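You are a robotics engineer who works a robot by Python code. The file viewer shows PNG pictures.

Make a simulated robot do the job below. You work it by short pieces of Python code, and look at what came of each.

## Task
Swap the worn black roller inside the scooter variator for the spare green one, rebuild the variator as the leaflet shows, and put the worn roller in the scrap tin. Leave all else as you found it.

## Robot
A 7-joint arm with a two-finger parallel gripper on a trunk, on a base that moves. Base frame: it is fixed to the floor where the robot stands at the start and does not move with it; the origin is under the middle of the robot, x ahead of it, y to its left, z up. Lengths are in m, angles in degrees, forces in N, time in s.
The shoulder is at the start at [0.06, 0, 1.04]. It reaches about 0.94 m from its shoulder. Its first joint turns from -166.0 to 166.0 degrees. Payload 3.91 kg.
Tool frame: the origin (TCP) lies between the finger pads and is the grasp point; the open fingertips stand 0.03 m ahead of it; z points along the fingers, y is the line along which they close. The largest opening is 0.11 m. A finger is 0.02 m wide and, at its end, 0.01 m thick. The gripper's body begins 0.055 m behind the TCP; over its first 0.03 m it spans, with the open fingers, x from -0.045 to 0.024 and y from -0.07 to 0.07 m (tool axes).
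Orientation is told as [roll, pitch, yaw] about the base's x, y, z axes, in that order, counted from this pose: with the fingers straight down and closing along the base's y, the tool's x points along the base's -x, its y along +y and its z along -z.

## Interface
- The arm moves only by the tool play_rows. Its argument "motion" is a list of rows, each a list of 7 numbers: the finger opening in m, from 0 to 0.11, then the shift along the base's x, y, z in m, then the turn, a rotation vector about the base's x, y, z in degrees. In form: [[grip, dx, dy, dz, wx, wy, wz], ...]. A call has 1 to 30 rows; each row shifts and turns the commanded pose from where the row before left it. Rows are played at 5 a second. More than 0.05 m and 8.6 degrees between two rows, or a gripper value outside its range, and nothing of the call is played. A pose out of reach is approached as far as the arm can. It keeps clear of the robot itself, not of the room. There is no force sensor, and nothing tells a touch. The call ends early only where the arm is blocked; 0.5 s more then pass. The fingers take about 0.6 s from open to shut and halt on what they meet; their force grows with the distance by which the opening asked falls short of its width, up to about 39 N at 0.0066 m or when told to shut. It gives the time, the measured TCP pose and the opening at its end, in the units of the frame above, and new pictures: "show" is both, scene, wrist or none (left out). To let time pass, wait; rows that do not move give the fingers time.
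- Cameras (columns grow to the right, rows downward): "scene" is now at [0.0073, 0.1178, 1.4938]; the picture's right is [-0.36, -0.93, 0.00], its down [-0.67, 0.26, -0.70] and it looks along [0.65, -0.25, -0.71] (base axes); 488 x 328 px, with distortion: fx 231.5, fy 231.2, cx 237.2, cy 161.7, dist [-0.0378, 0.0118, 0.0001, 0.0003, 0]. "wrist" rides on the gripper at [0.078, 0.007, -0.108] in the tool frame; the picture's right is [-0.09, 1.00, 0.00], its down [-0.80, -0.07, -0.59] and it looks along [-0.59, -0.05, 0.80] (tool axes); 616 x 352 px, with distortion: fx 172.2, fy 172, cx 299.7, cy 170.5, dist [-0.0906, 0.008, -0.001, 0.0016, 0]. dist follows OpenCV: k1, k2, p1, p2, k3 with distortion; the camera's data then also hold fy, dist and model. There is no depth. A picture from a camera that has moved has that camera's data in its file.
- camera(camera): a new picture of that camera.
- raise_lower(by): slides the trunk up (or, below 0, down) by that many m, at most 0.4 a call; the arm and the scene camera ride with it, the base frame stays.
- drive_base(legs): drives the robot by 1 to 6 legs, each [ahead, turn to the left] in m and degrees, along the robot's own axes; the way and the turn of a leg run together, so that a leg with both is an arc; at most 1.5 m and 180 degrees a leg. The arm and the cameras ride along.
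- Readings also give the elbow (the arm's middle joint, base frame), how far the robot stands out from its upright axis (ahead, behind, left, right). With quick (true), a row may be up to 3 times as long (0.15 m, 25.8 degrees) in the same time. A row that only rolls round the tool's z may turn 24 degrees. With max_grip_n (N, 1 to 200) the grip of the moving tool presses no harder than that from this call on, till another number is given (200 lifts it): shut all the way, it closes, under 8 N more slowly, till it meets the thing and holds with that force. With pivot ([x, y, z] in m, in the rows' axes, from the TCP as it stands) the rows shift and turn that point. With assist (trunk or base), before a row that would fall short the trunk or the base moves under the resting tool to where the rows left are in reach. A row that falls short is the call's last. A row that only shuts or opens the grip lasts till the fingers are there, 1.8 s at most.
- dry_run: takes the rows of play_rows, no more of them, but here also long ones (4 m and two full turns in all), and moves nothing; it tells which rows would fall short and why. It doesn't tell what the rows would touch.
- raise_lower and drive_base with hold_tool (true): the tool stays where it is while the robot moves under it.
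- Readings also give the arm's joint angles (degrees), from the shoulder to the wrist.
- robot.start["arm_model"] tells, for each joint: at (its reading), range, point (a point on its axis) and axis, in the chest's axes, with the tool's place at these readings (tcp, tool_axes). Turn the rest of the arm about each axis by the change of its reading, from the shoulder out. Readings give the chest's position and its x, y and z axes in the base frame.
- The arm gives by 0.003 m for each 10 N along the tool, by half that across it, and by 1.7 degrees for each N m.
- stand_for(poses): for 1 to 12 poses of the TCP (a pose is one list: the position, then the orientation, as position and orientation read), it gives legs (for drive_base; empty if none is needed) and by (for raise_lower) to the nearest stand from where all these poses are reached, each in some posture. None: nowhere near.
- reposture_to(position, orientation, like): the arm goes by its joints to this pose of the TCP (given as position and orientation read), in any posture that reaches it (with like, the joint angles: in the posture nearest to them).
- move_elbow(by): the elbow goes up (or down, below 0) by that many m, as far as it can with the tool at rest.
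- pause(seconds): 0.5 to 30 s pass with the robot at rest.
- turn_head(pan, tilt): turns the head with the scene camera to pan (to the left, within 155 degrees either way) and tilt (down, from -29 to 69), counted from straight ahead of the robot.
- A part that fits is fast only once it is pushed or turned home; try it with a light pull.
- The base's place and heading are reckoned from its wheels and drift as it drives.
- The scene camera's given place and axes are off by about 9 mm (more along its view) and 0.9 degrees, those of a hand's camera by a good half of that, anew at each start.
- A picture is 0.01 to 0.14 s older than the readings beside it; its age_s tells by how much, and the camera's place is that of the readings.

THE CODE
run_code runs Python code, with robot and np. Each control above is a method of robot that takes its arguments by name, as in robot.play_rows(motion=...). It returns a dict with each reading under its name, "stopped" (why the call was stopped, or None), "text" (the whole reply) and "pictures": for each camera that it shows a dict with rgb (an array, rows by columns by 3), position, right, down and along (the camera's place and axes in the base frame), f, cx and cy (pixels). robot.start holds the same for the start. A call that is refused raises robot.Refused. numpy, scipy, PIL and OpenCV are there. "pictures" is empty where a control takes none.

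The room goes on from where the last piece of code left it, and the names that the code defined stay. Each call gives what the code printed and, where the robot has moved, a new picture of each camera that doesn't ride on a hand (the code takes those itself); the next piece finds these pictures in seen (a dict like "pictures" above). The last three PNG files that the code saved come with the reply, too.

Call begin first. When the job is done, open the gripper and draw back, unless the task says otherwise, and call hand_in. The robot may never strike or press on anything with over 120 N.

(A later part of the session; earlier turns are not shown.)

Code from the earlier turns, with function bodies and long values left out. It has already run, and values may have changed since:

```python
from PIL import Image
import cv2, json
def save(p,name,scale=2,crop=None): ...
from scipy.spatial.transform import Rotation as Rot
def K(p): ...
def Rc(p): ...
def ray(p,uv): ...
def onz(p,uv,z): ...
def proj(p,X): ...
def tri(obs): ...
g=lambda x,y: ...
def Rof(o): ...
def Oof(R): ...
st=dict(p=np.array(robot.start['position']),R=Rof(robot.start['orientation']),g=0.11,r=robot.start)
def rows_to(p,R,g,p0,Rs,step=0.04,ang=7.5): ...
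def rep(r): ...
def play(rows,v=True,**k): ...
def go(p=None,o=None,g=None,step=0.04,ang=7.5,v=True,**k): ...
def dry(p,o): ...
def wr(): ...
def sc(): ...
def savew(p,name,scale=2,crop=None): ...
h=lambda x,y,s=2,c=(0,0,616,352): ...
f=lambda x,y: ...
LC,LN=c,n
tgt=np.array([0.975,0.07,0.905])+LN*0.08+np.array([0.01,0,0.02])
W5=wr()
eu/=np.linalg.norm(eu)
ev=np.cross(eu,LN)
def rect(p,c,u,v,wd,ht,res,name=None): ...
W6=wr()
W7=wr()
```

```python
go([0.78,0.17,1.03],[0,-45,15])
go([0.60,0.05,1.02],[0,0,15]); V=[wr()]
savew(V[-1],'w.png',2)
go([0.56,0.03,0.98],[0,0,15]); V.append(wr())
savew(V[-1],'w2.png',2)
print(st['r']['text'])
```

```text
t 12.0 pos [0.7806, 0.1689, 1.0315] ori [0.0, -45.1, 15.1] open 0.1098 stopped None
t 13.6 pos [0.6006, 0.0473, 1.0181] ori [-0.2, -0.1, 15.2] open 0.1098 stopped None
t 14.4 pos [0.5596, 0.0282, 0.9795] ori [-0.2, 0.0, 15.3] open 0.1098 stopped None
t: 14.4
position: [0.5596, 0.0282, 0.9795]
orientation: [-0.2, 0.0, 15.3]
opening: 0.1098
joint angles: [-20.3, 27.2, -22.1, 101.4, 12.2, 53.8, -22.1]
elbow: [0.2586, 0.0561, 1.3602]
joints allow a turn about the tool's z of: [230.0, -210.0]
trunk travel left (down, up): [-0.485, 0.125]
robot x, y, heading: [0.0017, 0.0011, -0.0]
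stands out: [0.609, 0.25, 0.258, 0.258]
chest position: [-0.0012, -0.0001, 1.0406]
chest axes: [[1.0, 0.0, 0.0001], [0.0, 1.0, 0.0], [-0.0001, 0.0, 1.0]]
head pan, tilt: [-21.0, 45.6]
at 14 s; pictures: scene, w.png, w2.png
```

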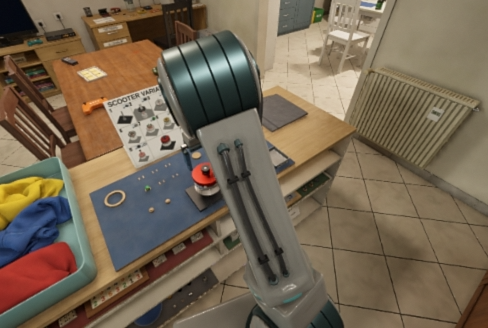

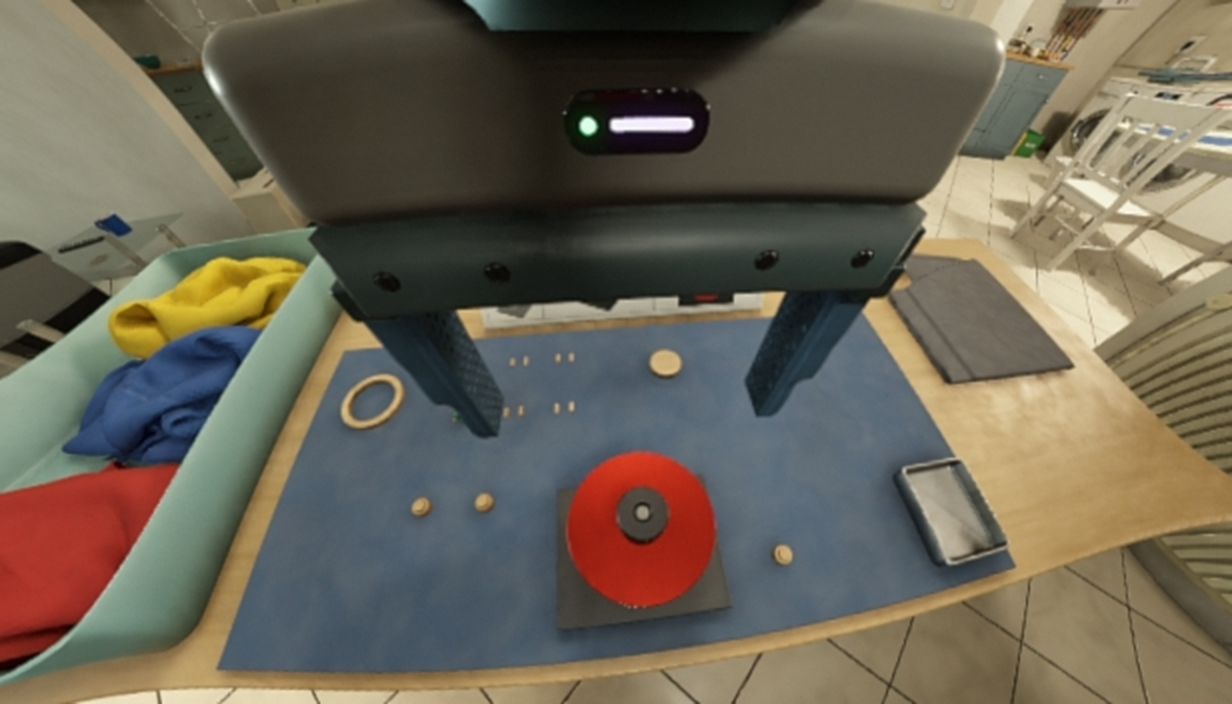

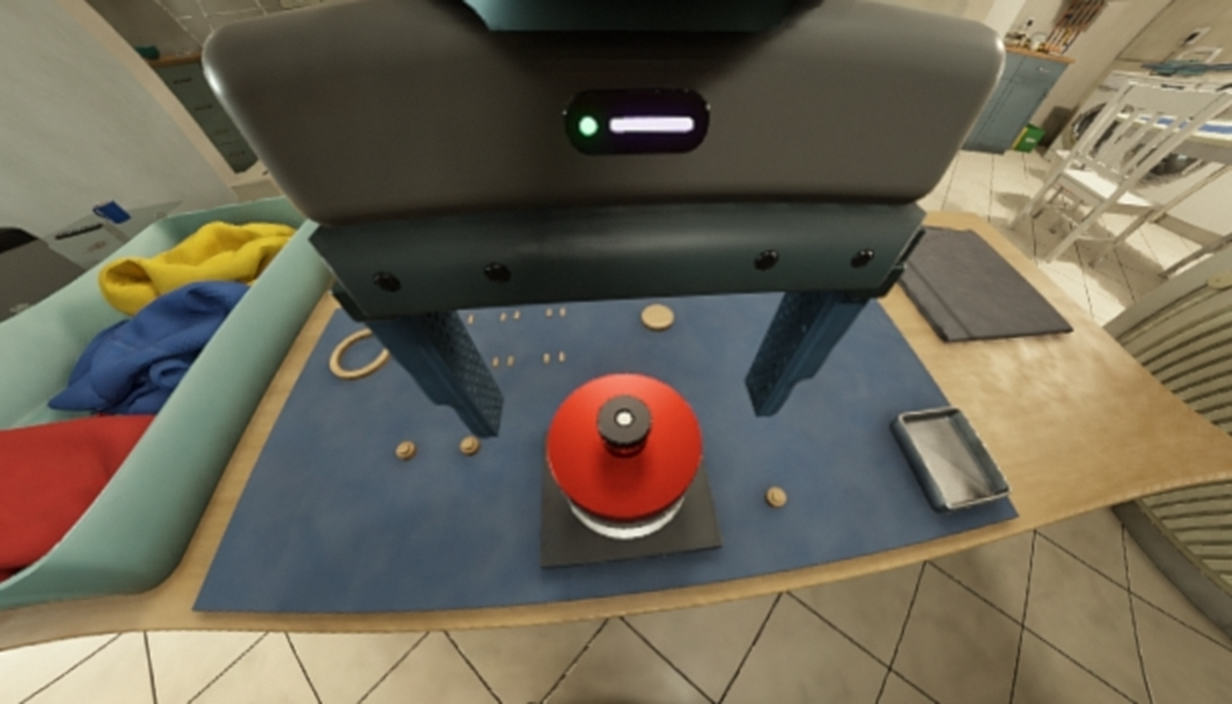

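```python
def wr():
    r=robot.camera(camera='wrist'); p=r['pictures']['wrist']
    rr=r if 'position' in r else st['r']
    p['tp']=np.array(rr['position']); p['tR']=Rof(rr['orientation']); p['open']=rr['opening']; p['cp']=st['p'].copy(); p['cR']=st['R'].copy(); return p
print(robot.camera(camera='wrist').keys())
V=[wr()]
for p,o in [([0.56,0.03,0.98],[0,0,60]),([0.56,0.03,0.98],[0,0,105]),([0.56,0.03,0.98],[0,0,150]),([0.56,0.03,0.98],[0,0,195]),([0.56,0.08,1.0],[0,0,105]),([0.56,0.03,0.98],[0,0,-30]),([0.56,0.03,0.98],[0,0,-75]),([0.56,0.03,0.98],[0,0,-120]),([0.60,0.1,1.0],[0,0,-20]),([0.60,0.1,0.98],[0,15,15]),([0.52,0.02,0.97],[0,-25,15])]:
    go(p,o); V.append(wr())
ims=[cv2.resize(v['rgb'][::-1,::-1],None,fx=.75,fy=.75,interpolation=cv2.INTER_AREA) for v in V]
Image.fromarray(np.vstack([np.hstack(ims[i:i+3]) for i in range(0,12,3)])).save('w.png')
for v in V: print((v['position']-v['tp'])@v['tR'], v['tp']-v['cp'])
```

```text
dict_keys(['stopped', 'text', 'taken', 'pictures'])
t 16.1 pos [0.5597, 0.0299, 0.9803] ori [-0.1, 0.1, 60.0] open 0.1098 stopped None
t 17.7 pos [0.5608, 0.0292, 0.9815] ori [-0.1, 0.2, 105.0] open 0.1098 stopped None
t 19.4 pos [0.5592, 0.0299, 0.9812] ori [-0.3, 0.0, 150.0] open 0.1098 stopped None
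t 21.0 pos [0.559, 0.0298, 0.981] ori [0.3, 0.1, -164.9] open 0.1098 stopped None
t 23.8 pos [0.5582, 0.0791, 1.0027] ori [-0.2, 0.1, 104.8] open 0.1098 stopped None
t 28.0 pos [0.5597, 0.03, 0.9823] ori [0.0, 0.0, -30.0] open 0.1098 stopped None
t 29.7 pos [0.5583, 0.0291, 0.982] ori [0.1, 0.0, -74.9] open 0.1098 stopped None
t 31.3 pos [0.5584, 0.0291, 0.9822] ori [-0.1, 0.1, -120.1] open 0.1098 stopped None
t 34.5 pos [0.5984, 0.0992, 1.001] ori [-0.3, -0.1, -20.2] open 0.1098 stopped None
t 36.2 pos [0.6003, 0.0985, 0.9815] ori [0.3, 15.2, 15.3] open 0.1098 stopped None
t 37.8 pos [0.5222, 0.0195, 0.9716] ori [0.2, -25.0, 14.8] open 0.1098 stopped None
[ 0.077   0.0063 -0.109 ] [-0.0004 -0.0018 -0.0005]
[ 0.0772  0.0087 -0.1085] [-0.0003 -0.0001  0.0003]
[ 0.0768  0.007  -0.1084] [ 0.0008 -0.0008  0.0015]
[ 0.078   0.0075 -0.1089] [-0.0008 -0.0001  0.0012]
[ 0.0774  0.0082 -0.1075] [-0.001  -0.0002  0.001 ]
[ 0.0786  0.0072 -0.1082] [-0.0018 -0.0009  0.0027]
[ 0.079  0.007 -0.109] [-0.0003  0.      0.0023]
[ 0.0782  0.0068 -0.1083] [-0.0017 -0.0009  0.002 ]
[ 0.0784  0.0077 -0.1081] [-0.0016 -0.0009  0.0022]
[ 0.0784  0.0066 -0.1088] [-0.0016 -0.0008  0.001 ]
[ 0.0778  0.0061 -0.1058] [ 0.0003 -0.0015  0.0015]
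[ 0.0783  0.0087 -0.1082] [ 0.0022 -0.0005  0.0016]
at 38 s; pictures: scene, w.png
```

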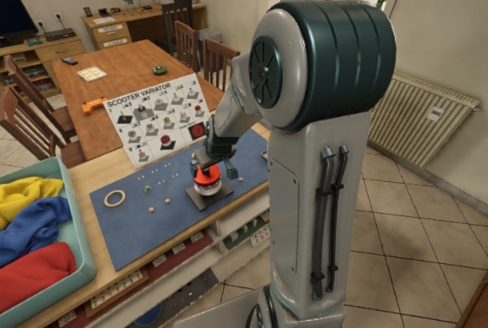

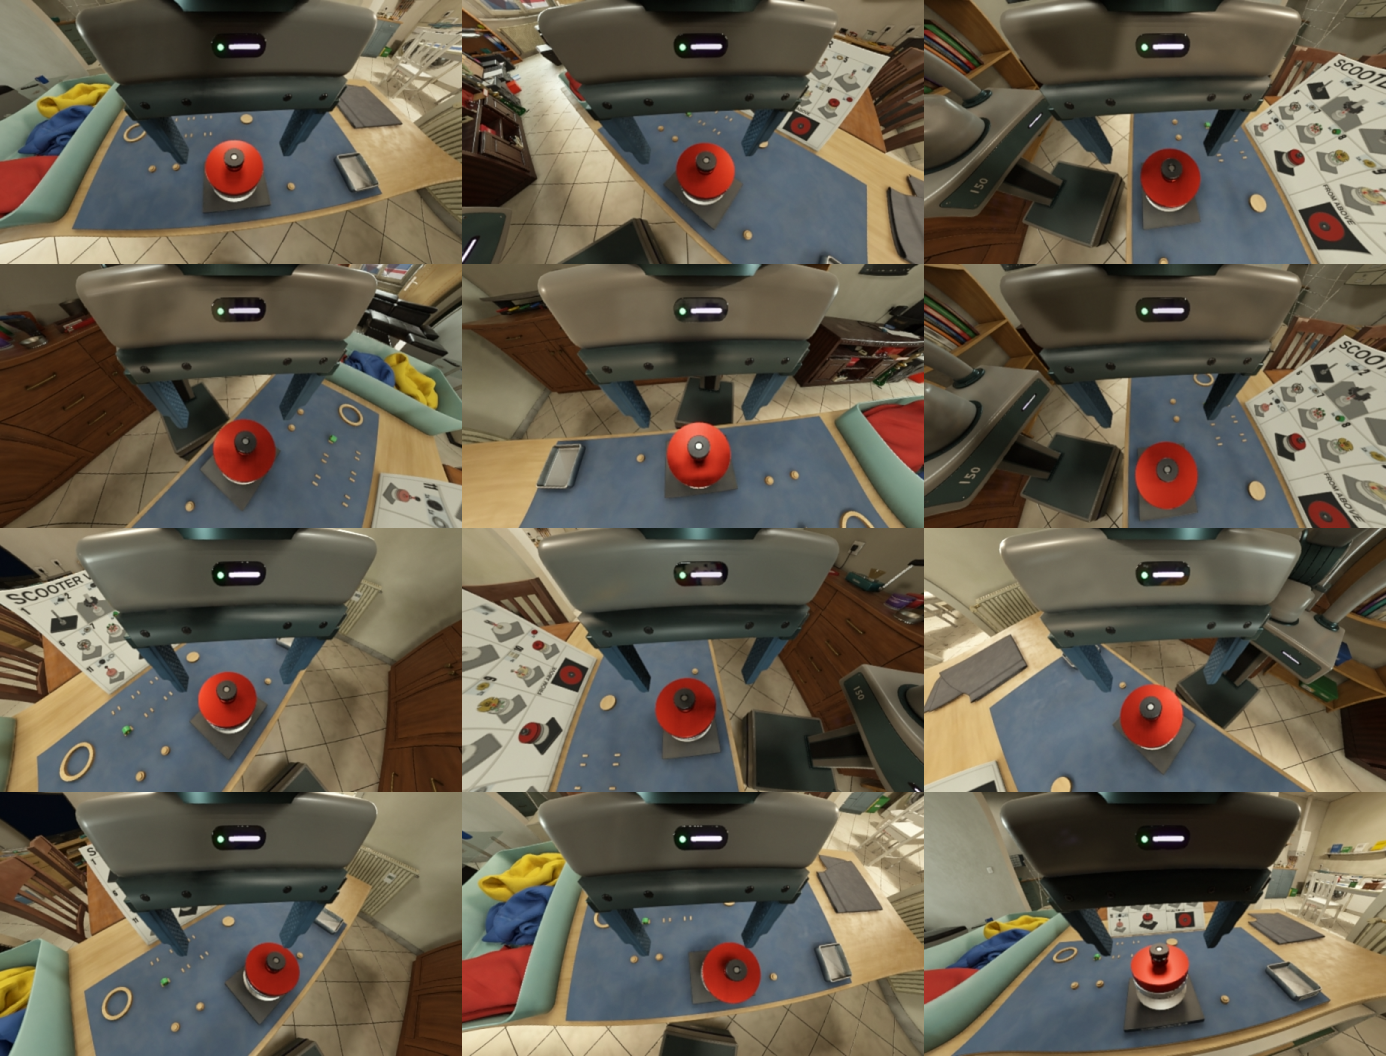

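```python
from scipy.optimize import least_squares
from scipy import ndimage as ndi
for v in V: print((v['position']-v['cp'])@v['cR'], Rot.from_matrix(v['cR'].T@Rc(v)).as_euler('xyz',degrees=True), Rot.from_matrix(v['tR'].T@Rc(v)).as_euler('xyz',degrees=True))
def blobs(p):
    im=p['rgb'].astype(float); d=im[...,0]-im[...,2]
    m=d>5; lab,n=ndi.label(m); out=[]
    for i,sl in enumerate(ndi.find_objects(lab)):
        mm=lab==i+1; a=mm.sum()
        if a<3 or a>700: continue
        ring=ndi.binary_dilation(mm,iterations=3)&~ndi.binary_dilation(mm,iterations=2)
        bg=np.median(d[ring])
        if bg>-15 or np.percentile(d[ring],90)>-8: continue
        reg=ndi.binary_dilation(mm,iterations=2); wt=np.clip(d-bg-5,0,None)*reg
        cy,cx=ndi.center_of_mass(wt); out.append((cx,cy,a))
    return out
for v in V:
    v['b']=blobs(v)
    print([tuple(np.round(onz(v,b[:2],0.765)[:2],3).tolist()) for b in v['b']])
```

```text
[ 0.0779  0.0046 -0.1085] [-36.4419  -0.1441  94.868 ] [-36.4238   0.0551  95.168 ]
[ 0.0773  0.0091 -0.1089] [-36.411   -0.1205  94.9942] [-36.5019  -0.0122  94.9944]
[ 0.0774  0.0067 -0.1102] [-36.2901  -0.0932  95.0734] [-36.4805   0.0241  95.0737]
[ 0.0773  0.0086 -0.1101] [-36.3748  -0.199   94.9028] [-36.3491   0.0999  94.9028]
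[ 0.0762  0.0075 -0.1087] [-36.38     0.2701  94.8678] [-36.5056  -0.0201  94.9672]
[ 0.0787  0.0098 -0.111 ] [-36.4084  -0.1769  95.338 ] [-36.49     0.0312  95.1383]
[ 0.0793  0.0069 -0.1113] [-36.4456   0.0232  95.1135] [-36.4456   0.0232  95.1135]
[ 0.0778  0.0046 -0.1103] [-36.3479   0.0184  94.942 ] [-36.3567  -0.0812  95.042 ]
[ 0.0766  0.0071 -0.1104] [-36.4023  -0.0675  95.1137] [-36.4932   0.0408  95.0138]
[ 0.0798  0.0062 -0.1096] [-36.6673  -0.309   95.1189] [-36.5419  -0.0186  94.9183]
[ 0.0779  0.0038 -0.1075] [-36.2693   0.1169  94.874 ] [-36.4887  -0.0865  95.163 ]
[ 0.0757  0.0076 -0.1088] [-36.4281   0.0236  95.2447] [-36.4382  -0.0915  95.0634]
[(0.589, -0.104), (0.568, 0.261), (0.587, 0.198), (0.663, 0.395), (0.69, 0.213), (0.695, 0.196), (0.706, 0.155), (0.711, 0.138), (0.796, 0.035), (0.75, 0.275), (0.761, 0.233), (0.767, 0.217), (0.783, 0.159), (0.779, 0.176)]
[(0.587, -0.106), (0.793, 0.022), (0.585, 0.195), (0.709, 0.135), (0.705, 0.152), (0.566, 0.258), (0.693, 0.194), (0.688, 0.21), (0.782, 0.156), (0.777, 0.173)]
[(0.59, -0.105), (0.798, 0.031), (0.714, 0.133), (0.786, 0.154), (0.709, 0.15), (0.781, 0.171), (0.769, 0.211), (0.589, 0.192), (0.766, 0.229), (0.57, 0.254)]
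[(0.594, -0.111), (0.79, 0.154), (0.785, 0.171), (0.718, 0.133), (0.773, 0.211), (0.713, 0.149), (0.768, 0.228), (0.701, 0.19), (0.756, 0.269), (0.696, 0.207), (0.751, 0.285), (0.592, 0.191), (0.679, 0.38), (0.573, 0.253)]
[(0.656, 0.385), (0.676, 0.266), (0.594, 0.193), (0.576, 0.256), (0.597, -0.108)]
[(0.798, 0.029), (0.714, 0.132), (0.786, 0.152), (0.709, 0.149), (0.781, 0.17), (0.697, 0.19), (0.769, 0.21), (0.588, 0.19), (0.764, 0.227), (0.57, 0.253)]
[(0.57, 0.266), (0.588, 0.202), (0.678, 0.268), (0.692, 0.219), (0.748, 0.299), (0.697, 0.202), (0.753, 0.282), (0.708, 0.161), (0.764, 0.24), (0.713, 0.144), (0.769, 0.223), (0.589, -0.1), (0.781, 0.182), (0.786, 0.165), (0.798, 0.04)]
[(0.701, 0.203), (0.774, 0.224), (0.713, 0.162), (0.786, 0.183), (0.791, 0.166), (0.717, 0.144), (0.803, 0.04), (0.592, -0.099)]
[(0.804, 0.032), (0.597, -0.103)]
[(0.567, 0.262), (0.586, 0.198), (0.69, 0.216), (0.695, 0.199), (0.746, 0.296), (0.75, 0.279), (0.706, 0.158), (0.711, 0.141), (0.762, 0.237), (0.779, 0.18), (0.784, 0.163), (0.795, 0.037)]
[(0.587, -0.106), (0.566, 0.258), (0.585, 0.195), (0.688, 0.212), (0.693, 0.195), (0.705, 0.153), (0.71, 0.137)]
[(0.588, -0.102), (0.566, 0.262), (0.585, 0.198), (0.666, 0.39), (0.673, 0.263), (0.691, 0.197), (0.685, 0.213), (0.756, 0.234), (0.761, 0.217), (0.773, 0.176), (0.777, 0.16)]
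at 38 s; pictures: none, as the robot has not moved
```

```python
HE0_t=np.mean([(v['position']-v['tp'])@v['tR'] for v in V],0); HE0_R=Rot.from_matrix([v['tR'].T@Rc(v) for v in V]).mean().as_matrix(); print(HE0_t)
LM=dict(p0=(0.591,-0.104),p1=(0.588,0.196),p2=(0.569,0.258),disc=(0.798,0.033),a1=(0.712,0.137),a2=(0.707,0.154),b1=(0.696,0.196),b2=(0.691,0.213),c1=(0.785,0.159),c2=(0.78,0.176),d1=(0.767,0.217),d2=(0.762,0.234),e1=(0.751,0.276),e2=(0.746,0.293))
LM={k:np.array([*x,0.765]) for k,x in LM.items()}
def projw(pos,Rm,X,p=V[0]):
    cc=(np.atleast_2d(X)-pos)@Rm; x=cc[:,0]/cc[:,2];y=cc[:,1]/cc[:,2];r2=x*x+y*y;k1,k2,p1,p2,k3=p['dist']
    rad=1+k1*r2+k2*r2*r2+k3*r2**3
    return np.c_[(x*rad+2*p1*x*y+p2*(r2+2*x*x))*p['f']+p['cx'],(y*rad+p1*(r2+2*y*y)+2*p2*x*y)*p['fy']+p['cy']]
def tcp_prior(v):
    Rt=Rot.from_matrix([v['tR'],Rc(v)@HE0_R.T]).mean().as_matrix()
    pt=0.5*v['tp']+0.3*(v['position']-Rt@HE0_t)+0.2*v['cp']
    return pt,Rt
def shaft_px(v,X):
    u=proj(v,X)[0]; im=v['rgb'].astype(float); x0,y0=int(u[0])-25,int(u[1])-25; c=im[y0:y0+51,x0:x0+51]
    gr=c[...,1]; dark=(c[...,0]-c[...,1]<35)
    sm=ndi.gaussian_filter(gr*dark,2.5)-ndi.gaussian_filter(gr*dark,6); yy,xx=np.mgrid[:51,:51]; sm[(yy-25)**2+(xx-25)**2>14**2]=0
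    iy,ix=np.unravel_index(sm.argmax(),sm.shape); rr=np.hypot(yy-iy,xx-ix)
    bg=np.median(gr[(rr>6)&(rr<8)]); pk=np.median(gr[rr<2.1]); wt=np.clip((gr-bg)/(pk-bg)*2-.4,0,1)*(rr<6)
    cy,cx=ndi.center_of_mass(wt); return (x0+cx,y0+cy)
obs=[];cr=[]
for i,v in enumerate(V):
    B=np.array([onz(v,b[:2],0.765) for b in v['b']]); names=list(LM); A=np.array([LM[k] for k in names])
    # offset from isolated marks
    offs=[B[np.linalg.norm(B-LM[k],axis=1).argmin()]-LM[k] for k in ['p0','p1','p2','disc'] if np.linalg.norm(B-LM[k],axis=1).min()<0.02]
    off=np.mean(offs,0)
    for b,X in zip(v['b'],B):
        dd=np.linalg.norm(A+off-X,axis=1)
        if dd.min()<0.008: obs.append((i,names[dd.argmin()],b[:2]))
    u=shaft_px(v,[0.562,0.035,0.895]); obs.append((i,'shaft',u))
    c=cv2.resize(v['rgb'][int(u[1])-20:int(u[1])+20,int(u[0])-20:int(u[0])+20],None,fx=6,fy=6,interpolation=cv2.INTER_CUBIC); cv2.circle(c,(int((u[0]-int(u[0])+20.5)*6),int((u[1]-int(u[1])+20.5)*6)),2,(0,255,0),-1); cr.append(c)
Image.fromarray(np.vstack([np.hstack(cr[:6]),np.hstack(cr[6:])])).save('w.png')
LM['shaft']=np.array([0.562,0.035,0.895])
def BA(V,obs,LM):
    names=list(LM); n=len(V); pri=[tcp_prior(v) for v in V]
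    def res(x):
        ht=HE0_t+x[:3]; hR=HE0_R@Rot.from_rotvec(x[3:6]).as_matrix(); D=x[6:6+6*n].reshape(n,6); X=x[6+6*n:].reshape(-1,3); out=[x[:3]/0.005,x[3:6]/0.01,(D[:,:3]/0.0007).ravel(),(D[:,3:]/0.0012).ravel()]
        for i in range(n):
            Rt=Rot.from_rotvec(D[i,3:]).as_matrix()@pri[i][1]; pt=pri[i][0]+D[i,:3]
            oo=[o for o in obs if o[0]==i]
            if oo: out.append(((projw(pt+Rt@ht,Rt@hR,X[[names.index(o[1]) for o in oo]])-np.array([o[2] for o in oo]))/0.25).ravel())
        return np.concatenate(out)
    x0=np.r_[np.zeros(6+6*n),np.array([LM[k] for k in names]).ravel()]
    s=least_squares(res,x0,loss='soft_l1',x_scale=1e-3); x=s.x
    sd=np.sqrt(np.diag(np.linalg.inv(s.jac.T@s.jac)))
    print('he',x[:3],np.degrees(x[3:6]),'sd',sd[:3],np.degrees(sd[3:6]),'rms px',0.25*np.sqrt(np.mean(s.fun[6+6*n:]**2)))
    print(x[6:6+6*n].reshape(n,6)*[1e3,1e3,1e3,57.3,57.3,57.3])
    return HE0_t+x[:3],HE0_R@Rot.from_rotvec(x[3:6]).as_matrix(),dict(zip(names,x[6+6*n:].reshape(-1,3))),x[6:6+6*n].reshape(n,6)
HE_t,HE_R,LM,D=BA(V,obs,LM)
for k in LM: print(k,LM[k])
```

```text
[ 0.0779  0.0073 -0.1082]
he [-0.003  -0.0015  0.0037] [-0.4226 -0.1202 -0.2444] sd [0.0007 0.0004 0.0026] [0.0685 0.1416 0.1769] rms px 0.7078778585480328
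[[-0.3484 -0.0746 -0.2534  0.032   0.0113  0.0032]
 [ 0.0627  0.1981 -0.2053  0.005  -0.0057  0.0567]
 [-0.0793 -0.127   0.6779 -0.098   0.0397  0.029 ]
 [-0.006  -0.0365 -0.0205  0.0214 -0.0345 -0.0166]
 [-0.4532  0.1284  0.3354  0.0392  0.0112 -0.0263]
 [ 0.0037 -0.1724 -0.0188 -0.0346  0.0274 -0.0023]
 [-0.2285 -0.6405  0.1271  0.0015 -0.0106  0.0171]
 [ 0.4779  0.0424 -1.2165 -0.1068  0.0367 -0.0379]
 [ 0.1432  0.2552  0.6868  0.0366 -0.0052  0.0412]
 [-0.1297  0.1651  0.0653  0.0104 -0.0059 -0.0126]
 [ 0.1677  0.191  -0.1993  0.0112 -0.0388 -0.0222]
 [ 0.4162 -0.0687 -0.205   0.0026 -0.0221 -0.0194]]
p0 [ 0.592  -0.1021  0.7684]
p1 [0.5889 0.1933 0.7679]
p2 [0.5708 0.2556 0.7672]
disc [0.7958 0.0351 0.7678]
a1 [0.7139 0.1374 0.7646]
a2 [0.7091 0.1542 0.7643]
b1 [0.6973 0.1948 0.7648]
b2 [0.6925 0.2118 0.764 ]
c1 [0.7858 0.1584 0.7645]
c2 [0.781  0.1753 0.7647]
d1 [0.769  0.2157 0.7647]
d2 [0.7644 0.2328 0.7639]
e1 [0.7525 0.2737 0.7641]
e2 [0.7478 0.2905 0.7641]
shaft [0.5779 0.034  0.9032]
at 38 s; pictures: w.png
```

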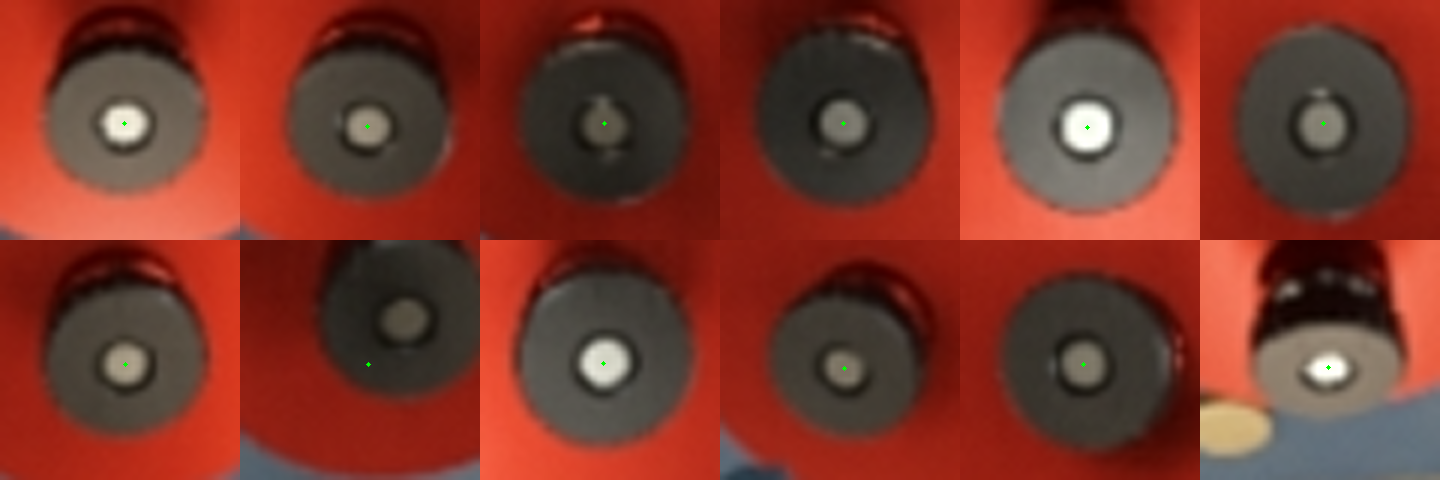

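```python
SH=LM['shaft'].copy()
def hd(yaw): return np.array([np.cos(np.radians(yaw)),np.sin(np.radians(yaw)),0])
go([0.57,0.0,0.99],[0,-25,80])
go(np.array([SH[0],SH[1],0.93])-0.025*hd(80),[0,-55,80],step=0.02); V.append(wr()); savew(V[-1],'w.png',5,(170,10,430,200)); print(st['r']['joint angles'])
go(np.array([SH[0],SH[1],0.96])-0.025*hd(15),[0,-45,15],step=0.02)
go(np.array([SH[0],SH[1],0.93])-0.025*hd(-50),[0,-55,-50],step=0.02); V.append(wr()); savew(V[-1],'w2.png',5,(170,10,430,200)); print(st['r']['joint angles'])
```

```text
t 40.1 pos [0.5703, -0.0004, 0.9919] ori [-0.1, -25.0, 79.9] open 0.1098 stopped None
t 41.5 pos [0.5718, 0.0083, 0.9325] ori [0.2, -54.9, 79.8] open 0.1098 stopped None
[54.6, 52.6, 51.8, 104.4, 23.1, 44.9, -112.4]
t 43.8 pos [0.5539, 0.0279, 0.9611] ori [0.0, -45.1, 14.9] open 0.1098 stopped None
t 46.1 pos [0.5626, 0.0543, 0.9317] ori [0.7, -55.2, -50.8] open 0.1098 stopped None
[22.6, 53.4, 62.4, 119.4, 75.3, -92.9, -37.6]
at 46 s; pictures: scene, w.png, w2.png
```

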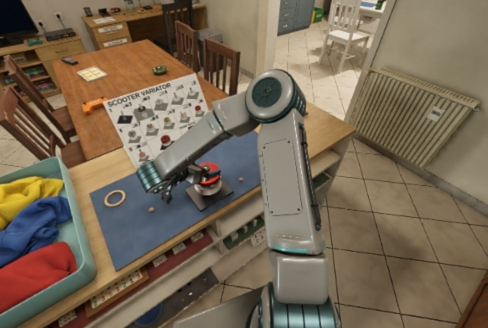

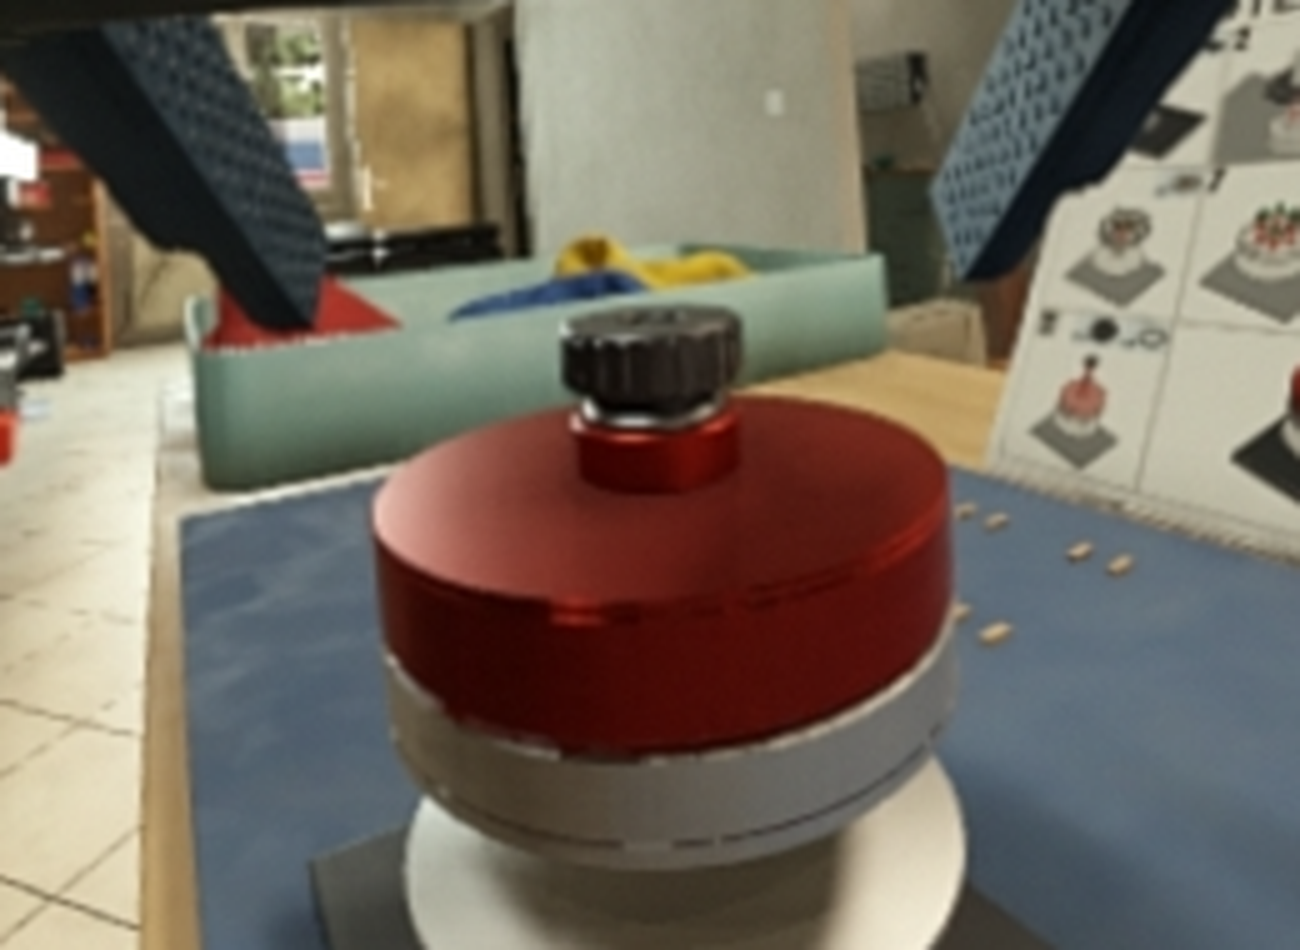

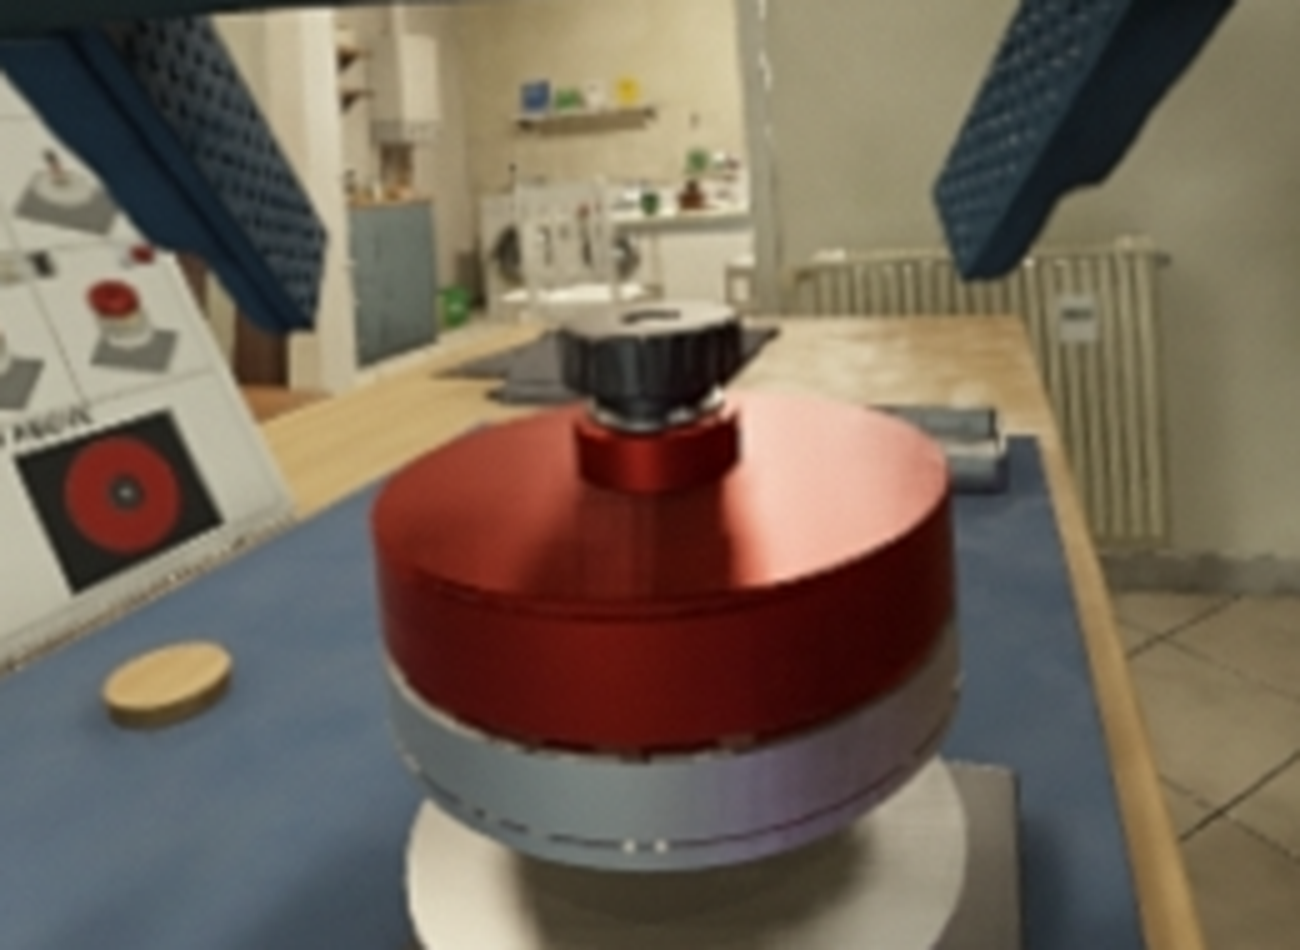

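```python
go(np.array([SH[0],SH[1],0.97])-0.025*hd(15),[0,-40,15],step=0.02)
go([SH[0],SH[1],0.97],[0,0,15],step=0.02); print(st['r']['joint angles'],st['r']['elbow'])
V.append(wr()); savew(V[-1],'w.png',2)
obs=[o for o in obs if not(o[0]==7 and o[1]=='shaft')]
obs.append((7,'shaft',shaft_px(V[7],LM['shaft']))); obs.append((14,'shaft',shaft_px(V[14],LM['shaft'])))
def setcal(v,d=None):
    pt,Rt=tcp_prior(v)
    if d is not None: Rt=Rot.from_rotvec(d[3:]).as_matrix()@Rt; pt=pt+d[:3]
    q=dict(v); q['position']=pt+Rt@HE_t; M=Rt@HE_R; q['right'],q['down'],q['along']=M.T; q['T']=pt; q['TR']=Rt; return q
def match(v):
    q=setcal(v); out=[]; names=[k for k in LM if k!='shaft']; U=projw(q['position'],Rc(q),np.array([LM[k] for k in names]))
    for b in blobs(v):
        dd=np.linalg.norm(U-b[:2],axis=1)
        if dd.min()<2.5: out.append((names[dd.argmin()],b[:2],U[dd.argmin()]-b[:2]))
    return out
for i in (12,13,14):
    m=match(V[i]); print(i,[(a,c.round(2)) for a,b,c in m]); obs+=[(i,a,b) for a,b,c in m]
c5=(170,10,430,200)
for i,u in((12,(652,320)),(13,(649,320))):
    print(proj(setcal(V[i]),LM['shaft']),h(*u,5,c5))
HE_t,HE_R,LM,D=BA(V,obs,LM)
for k in LM: print(k,LM[k])
print(tri([(setcal(V[12],D[12]),h(652,321,5,c5)),(setcal(V[13],D[13]),h(649,320,5,c5))]))
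```

```text
t 48.2 pos [0.5546, 0.0281, 0.9709] ori [0.0, -40.3, 15.1] open 0.1098 stopped None
t 49.9 pos [0.577, 0.0348, 0.971] ori [0.2, 0.0, 15.0] open 0.1098 stopped None
[42.1, 52.2, 73.2, 97.8, 127.5, -71.9, -151.4] [0.3113, -0.1782, 1.2613]
12 [('disc', array([0.19, 0.55])), ('a1', array([0.  , 0.36])), ('c1', array([0.13, 0.21])), ('c2', array([-0.03,  0.25])), ('d1', array([-0.16,  0.26]))]
13 [('c2', array([-0.5 ,  0.63])), ('c1', array([-0.3 ,  0.41])), ('disc', array([-0.47,  0.5 ]))]
14 [('p0', array([0.07, 0.62])), ('p2', array([-0.44,  0.26])), ('p1', array([-0.34,  0.39])), ('b2', array([-0.17,  0.09])), ('b1', array([-0.11,  0.19])), ('a2', array([0.06, 0.35])), ('a1', array([0.13, 0.15])), ('disc', array([0.07, 0.09])), ('e1', array([-0.26,  0.01])), ('d2', array([-0.08,  0.22])), ('d1', array([-0.13,  0.04])), ('c1', array([-0.06,  0.17])), ('c2', array([0.08, 0.02]))]
[[299.481  134.5979]] (299.1, 135.5)
[[299.8148 134.9328]] (299.7, 135.5)
he [-0.0035 -0.0017  0.0044] [-0.39   -0.0989 -0.2609] sd [0.0006 0.0003 0.0015] [0.0582 0.0847 0.097 ] rms px 0.3851050074391881
[[-0.438   0.062  -0.2146  0.0302  0.0084 -0.0026]
 [-0.0338  0.2349 -0.156   0.0053 -0.0053  0.0453]
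 [-0.0969 -0.2034  0.7896 -0.1043  0.0452  0.022 ]
 [ 0.09   -0.0919 -0.0467  0.0202 -0.0269 -0.0262]
 [-0.2664  0.1702  0.2857  0.0356  0.0145 -0.028 ]
 [-0.0188 -0.3066 -0.0165 -0.0408  0.0306 -0.0064]
 [-0.2088 -0.4237  0.0846 -0.0065 -0.0112  0.0124]
 [ 0.0234 -0.4309 -0.533  -0.0398  0.0321 -0.009 ]
 [ 0.3417  0.4056  0.6394  0.0333 -0.0065  0.0374]
 [-0.2242  0.227  -0.0078  0.0076 -0.0065 -0.0166]
 [ 0.1195  0.2332 -0.1951  0.006  -0.0396 -0.0302]
 [ 0.2201  0.0599 -0.2487  0.0021 -0.0207 -0.0247]
 [ 0.0645  0.0038  0.0188  0.0038 -0.0008 -0.0069]
 [-0.1386 -0.0404  0.1763  0.0007 -0.0027 -0.004 ]
 [ 0.734   0.0356 -0.2794  0.0008 -0.0044  0.045 ]]
p0 [ 0.592  -0.1017  0.7683]
p1 [0.5888 0.193  0.7677]
p2 [0.5707 0.2553 0.7671]
disc [0.7956 0.0353 0.7674]
a1 [0.7136 0.1372 0.7644]
a2 [0.7088 0.154  0.7641]
b1 [0.697  0.1946 0.7646]
b2 [0.6923 0.2116 0.7639]
c1 [0.7853 0.1582 0.7645]
c2 [0.7806 0.1751 0.7645]
d1 [0.7686 0.2156 0.7644]
d2 [0.764  0.2326 0.7636]
e1 [0.752  0.2733 0.7641]
e2 [0.7474 0.2901 0.764 ]
shaft [0.5779 0.0342 0.9029]
(array([0.5782, 0.0331, 0.9038]), [0.0001, 0.0001])
at 50 s; pictures: scene, w.png
```

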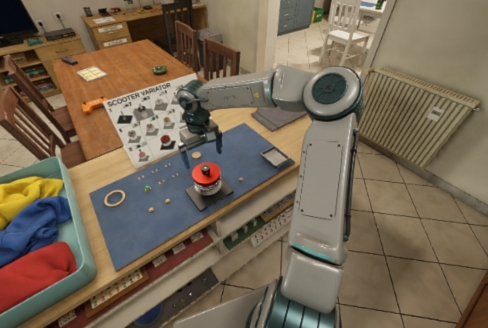

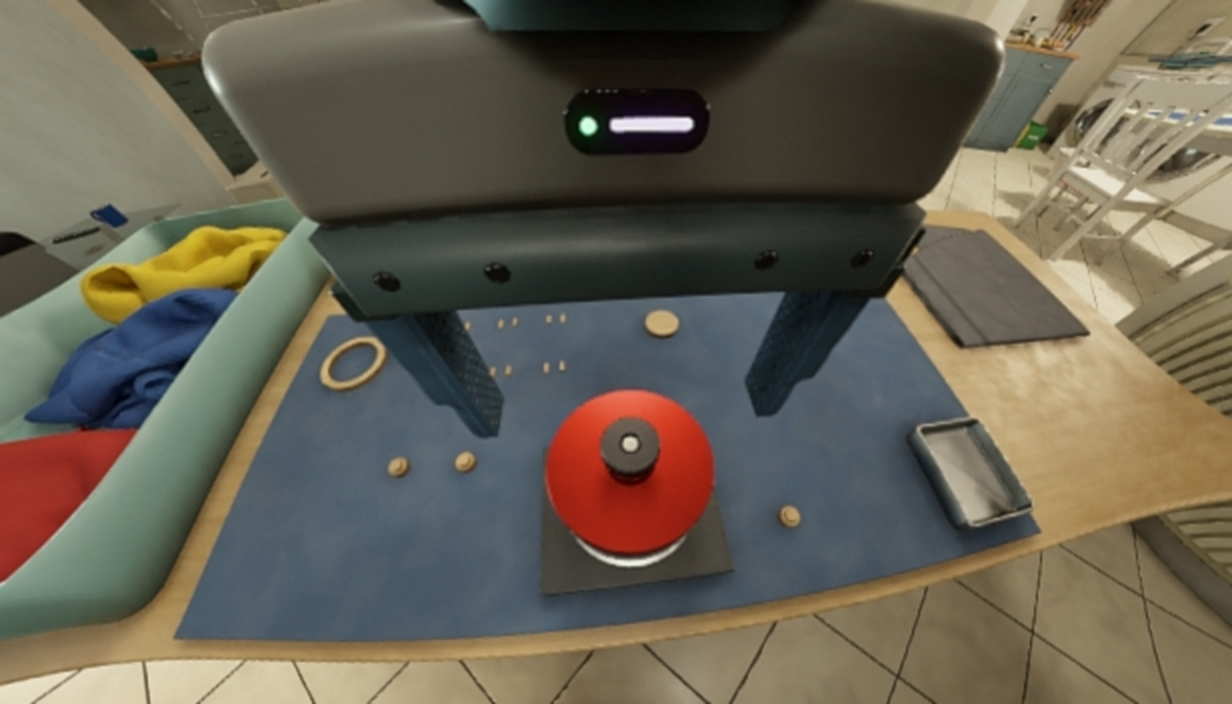

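```python
go([0.52,0.02,1.15],[0,0,15])
r=robot.reposture_to(position=[0.52,0.02,1.15],orientation=[0,0,15],like=[-2,10,0,100,0,65,-17]); print(r['text']); st['r']=r
st['p']=np.array([0.52,0.02,1.15]); st['R']=Rof([0,0,15])
def tproj(X): return projw(HE_t,HE_R,np.array(X,float))
def ovl(v,pts,name,scale=5,crop=(170,10,430,200),cols=None):
    im=Image.fromarray(v['rgb']).crop(crop); im=np.array(im.resize((int(im.width*scale),int(im.height*scale)),Image.LANCZOS).rotate(180))
    for j,P in enumerate(pts):
        col=[(0,255,0),(255,255,0),(0,255,255),(255,0,255),(255,255,255),(255,128,0)][j%6]
        for u in P:
            x=(crop[2]-.5-u[0])*scale-.5;y=(crop[3]-.5-u[1])*scale-.5
            if abs(x)<1e4 and abs(y)<1e4: cv2.circle(im,(int(round(x)),int(round(y))),1,col,-1)
    if name: Image.fromarray(im).save(name)
    return im
fp=[[x,y,0.03] for x in np.linspace(-.01,.01,5) for y in (-.055,.055,-.065,.065)]
fq=[[x,y,z] for x in (-.01,.01) for y in (-.055,.055) for z in np.arange(-.03,.03,.005)]
ovl(V[12],[tproj(fp),tproj(fq)],'w.png',6,(190,90,420,200));
```

```text
t 51.3 pos [0.518, 0.018, 1.1519] ori [0.1, -0.3, 15.1] open 0.1098 stopped None
t: 57.9
position: [0.5191, 0.0198, 1.1505]
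orientation: [0.0, -0.2, 15.0]
opening: 0.1098
joint angles: [0.5, 11.2, 3.5, 93.2, -0.6, 75.5, -12.0]
elbow: [0.17, 0.0014, 1.4071]
trunk travel left (down, up): [-0.485, 0.125]
robot x, y, heading: [0.0017, 0.0011, -0.0]
stands out: [0.567, 0.25, 0.258, 0.258]
chest position: [0.0007, 0.0009, 1.0385]
chest axes: [[1.0, 0.0, 0.0], [0.0, 1.0, 0.0], [0.0, 0.0, 1.0]]
head pan, tilt: [-21.0, 45.6]
at 58 s; pictures: scene, w.png
```

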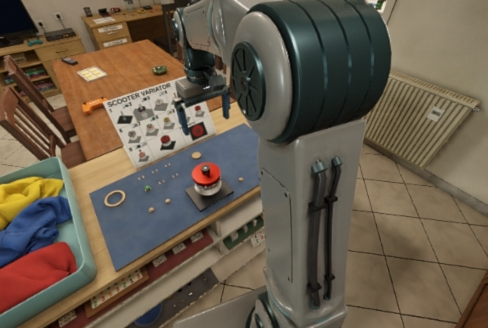

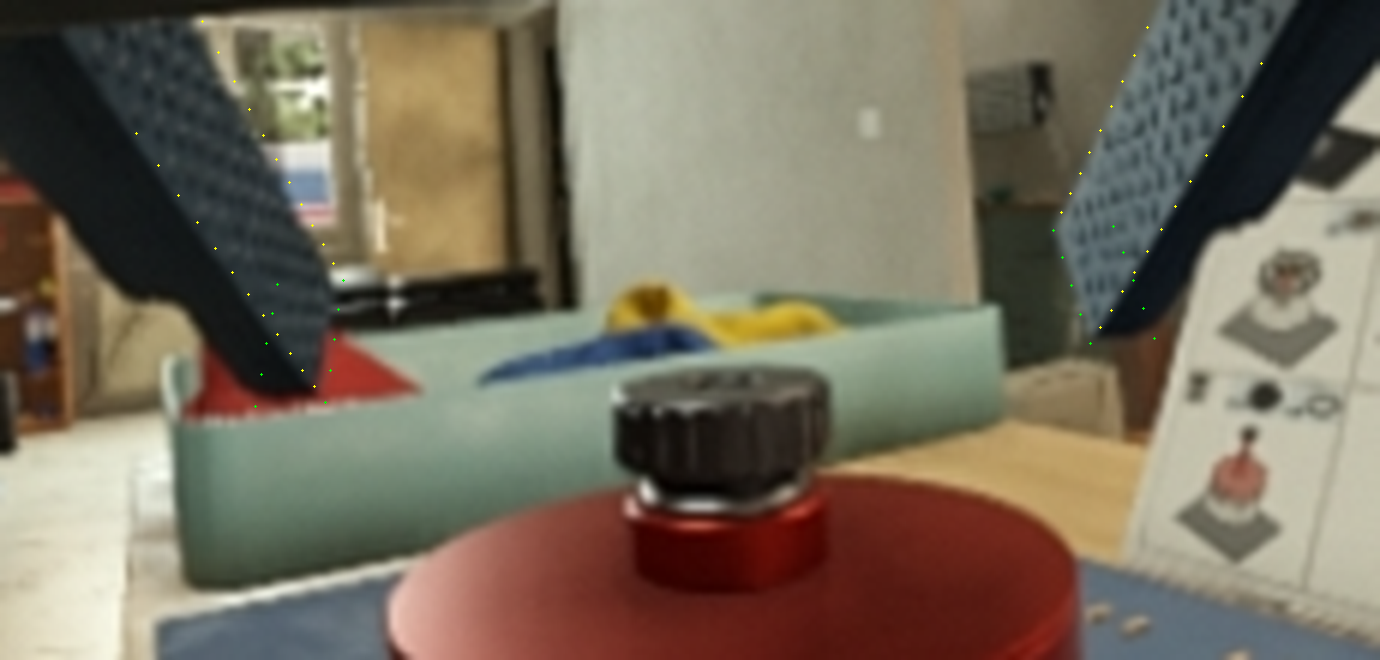

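```python
go([0.58,0.23,1.0],[0,0,15]); go([0.585,0.226,0.82],[0,-20,16]); A1=wr(); savew(A1,'w.png',4,(140,0,460,210))
go([0.66,0.27,0.815],[0,-10,16]); A2=wr(); savew(A2,'w2.png',4,(140,0,460,210))
print(st['r']['joint angles'])
```

```text
t 60.0 pos [0.582, 0.233, 1.0009] ori [0.0, 0.0, 15.1] open 0.1098 stopped None
t 61.5 pos [0.5845, 0.2265, 0.8199] ori [-0.2, -19.8, 16.2] open 0.1098 stopped None
t 62.5 pos [0.6605, 0.2702, 0.8156] ori [-0.2, -9.9, 16.1] open 0.1098 stopped None
[-22.6, 56.0, 3.6, 75.5, -7.1, 38.9, 13.4]
at 62 s; pictures: scene, w.png, w2.png
```

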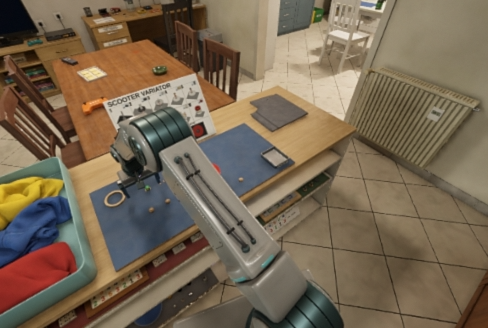

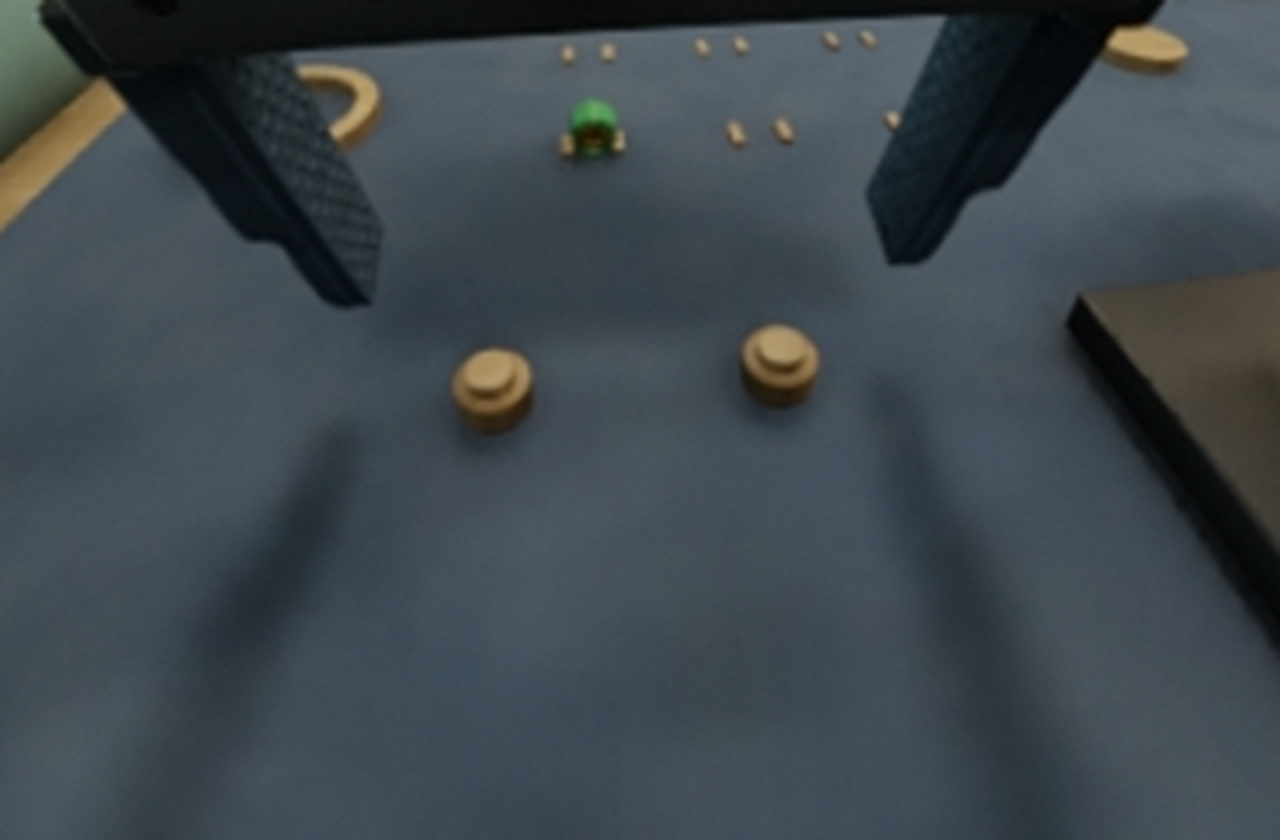

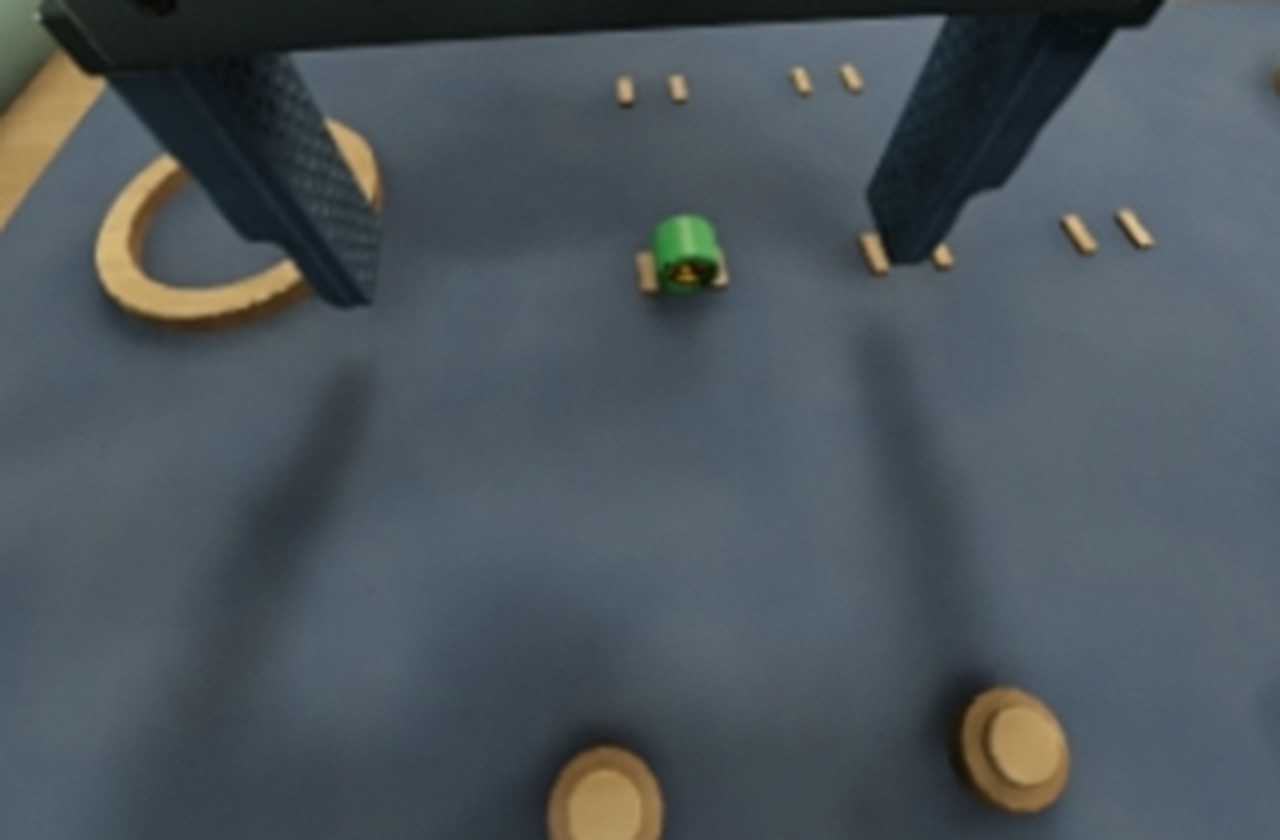

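```python
go([0.62,0.24,0.98],[0,0,15]); go([SH[0]-0.005,SH[1],0.98],[0,0,15]); go([SH[0]-0.012,SH[1]-0.003,0.947])
F=[]
for gq in (0.07,0.035,0.0):
    play([[gq,0,0,0,0,0,0]]*3); F.append(wr())
ims=[]
for v in F:
    y=v['open']/2
    fp=[[x,s*yy,0.03] for x in np.linspace(-.01,.01,5) for s in(-1,1) for yy in (y,y+.01)]
    fq=[[x,s*y,z] for x in (-.01,.01) for s in (-1,1) for z in np.arange(-.03,.03,.005)]
    ims.append(ovl(v,[tproj(fp),tproj(fq)],None,8,(220,122,390,177)))
Image.fromarray(np.vstack(ims)).save('w.png')
```

```text
t 63.9 pos [0.6239, 0.2389, 0.9794] ori [0.3, -0.1, 15.0] open 0.1098 stopped None
t 65.6 pos [0.5718, 0.0351, 0.979] ori [0.0, 0.2, 15.0] open 0.1098 stopped None
t 66.3 pos [0.5648, 0.0305, 0.9482] ori [0.0, 0.3, 15.0] open 0.1098 stopped None
t 67.2 pos [0.5648, 0.0306, 0.9482] ori [0.0, 0.3, 15.0] open 0.07 stopped None
t 68.2 pos [0.5648, 0.0307, 0.9481] ori [0.0, 0.3, 15.0] open 0.0352 stopped None
t 69.2 pos [0.5649, 0.0308, 0.948] ori [0.0, 0.3, 15.0] open 0.0001 stopped None
at 69 s; pictures: scene, w.png
```

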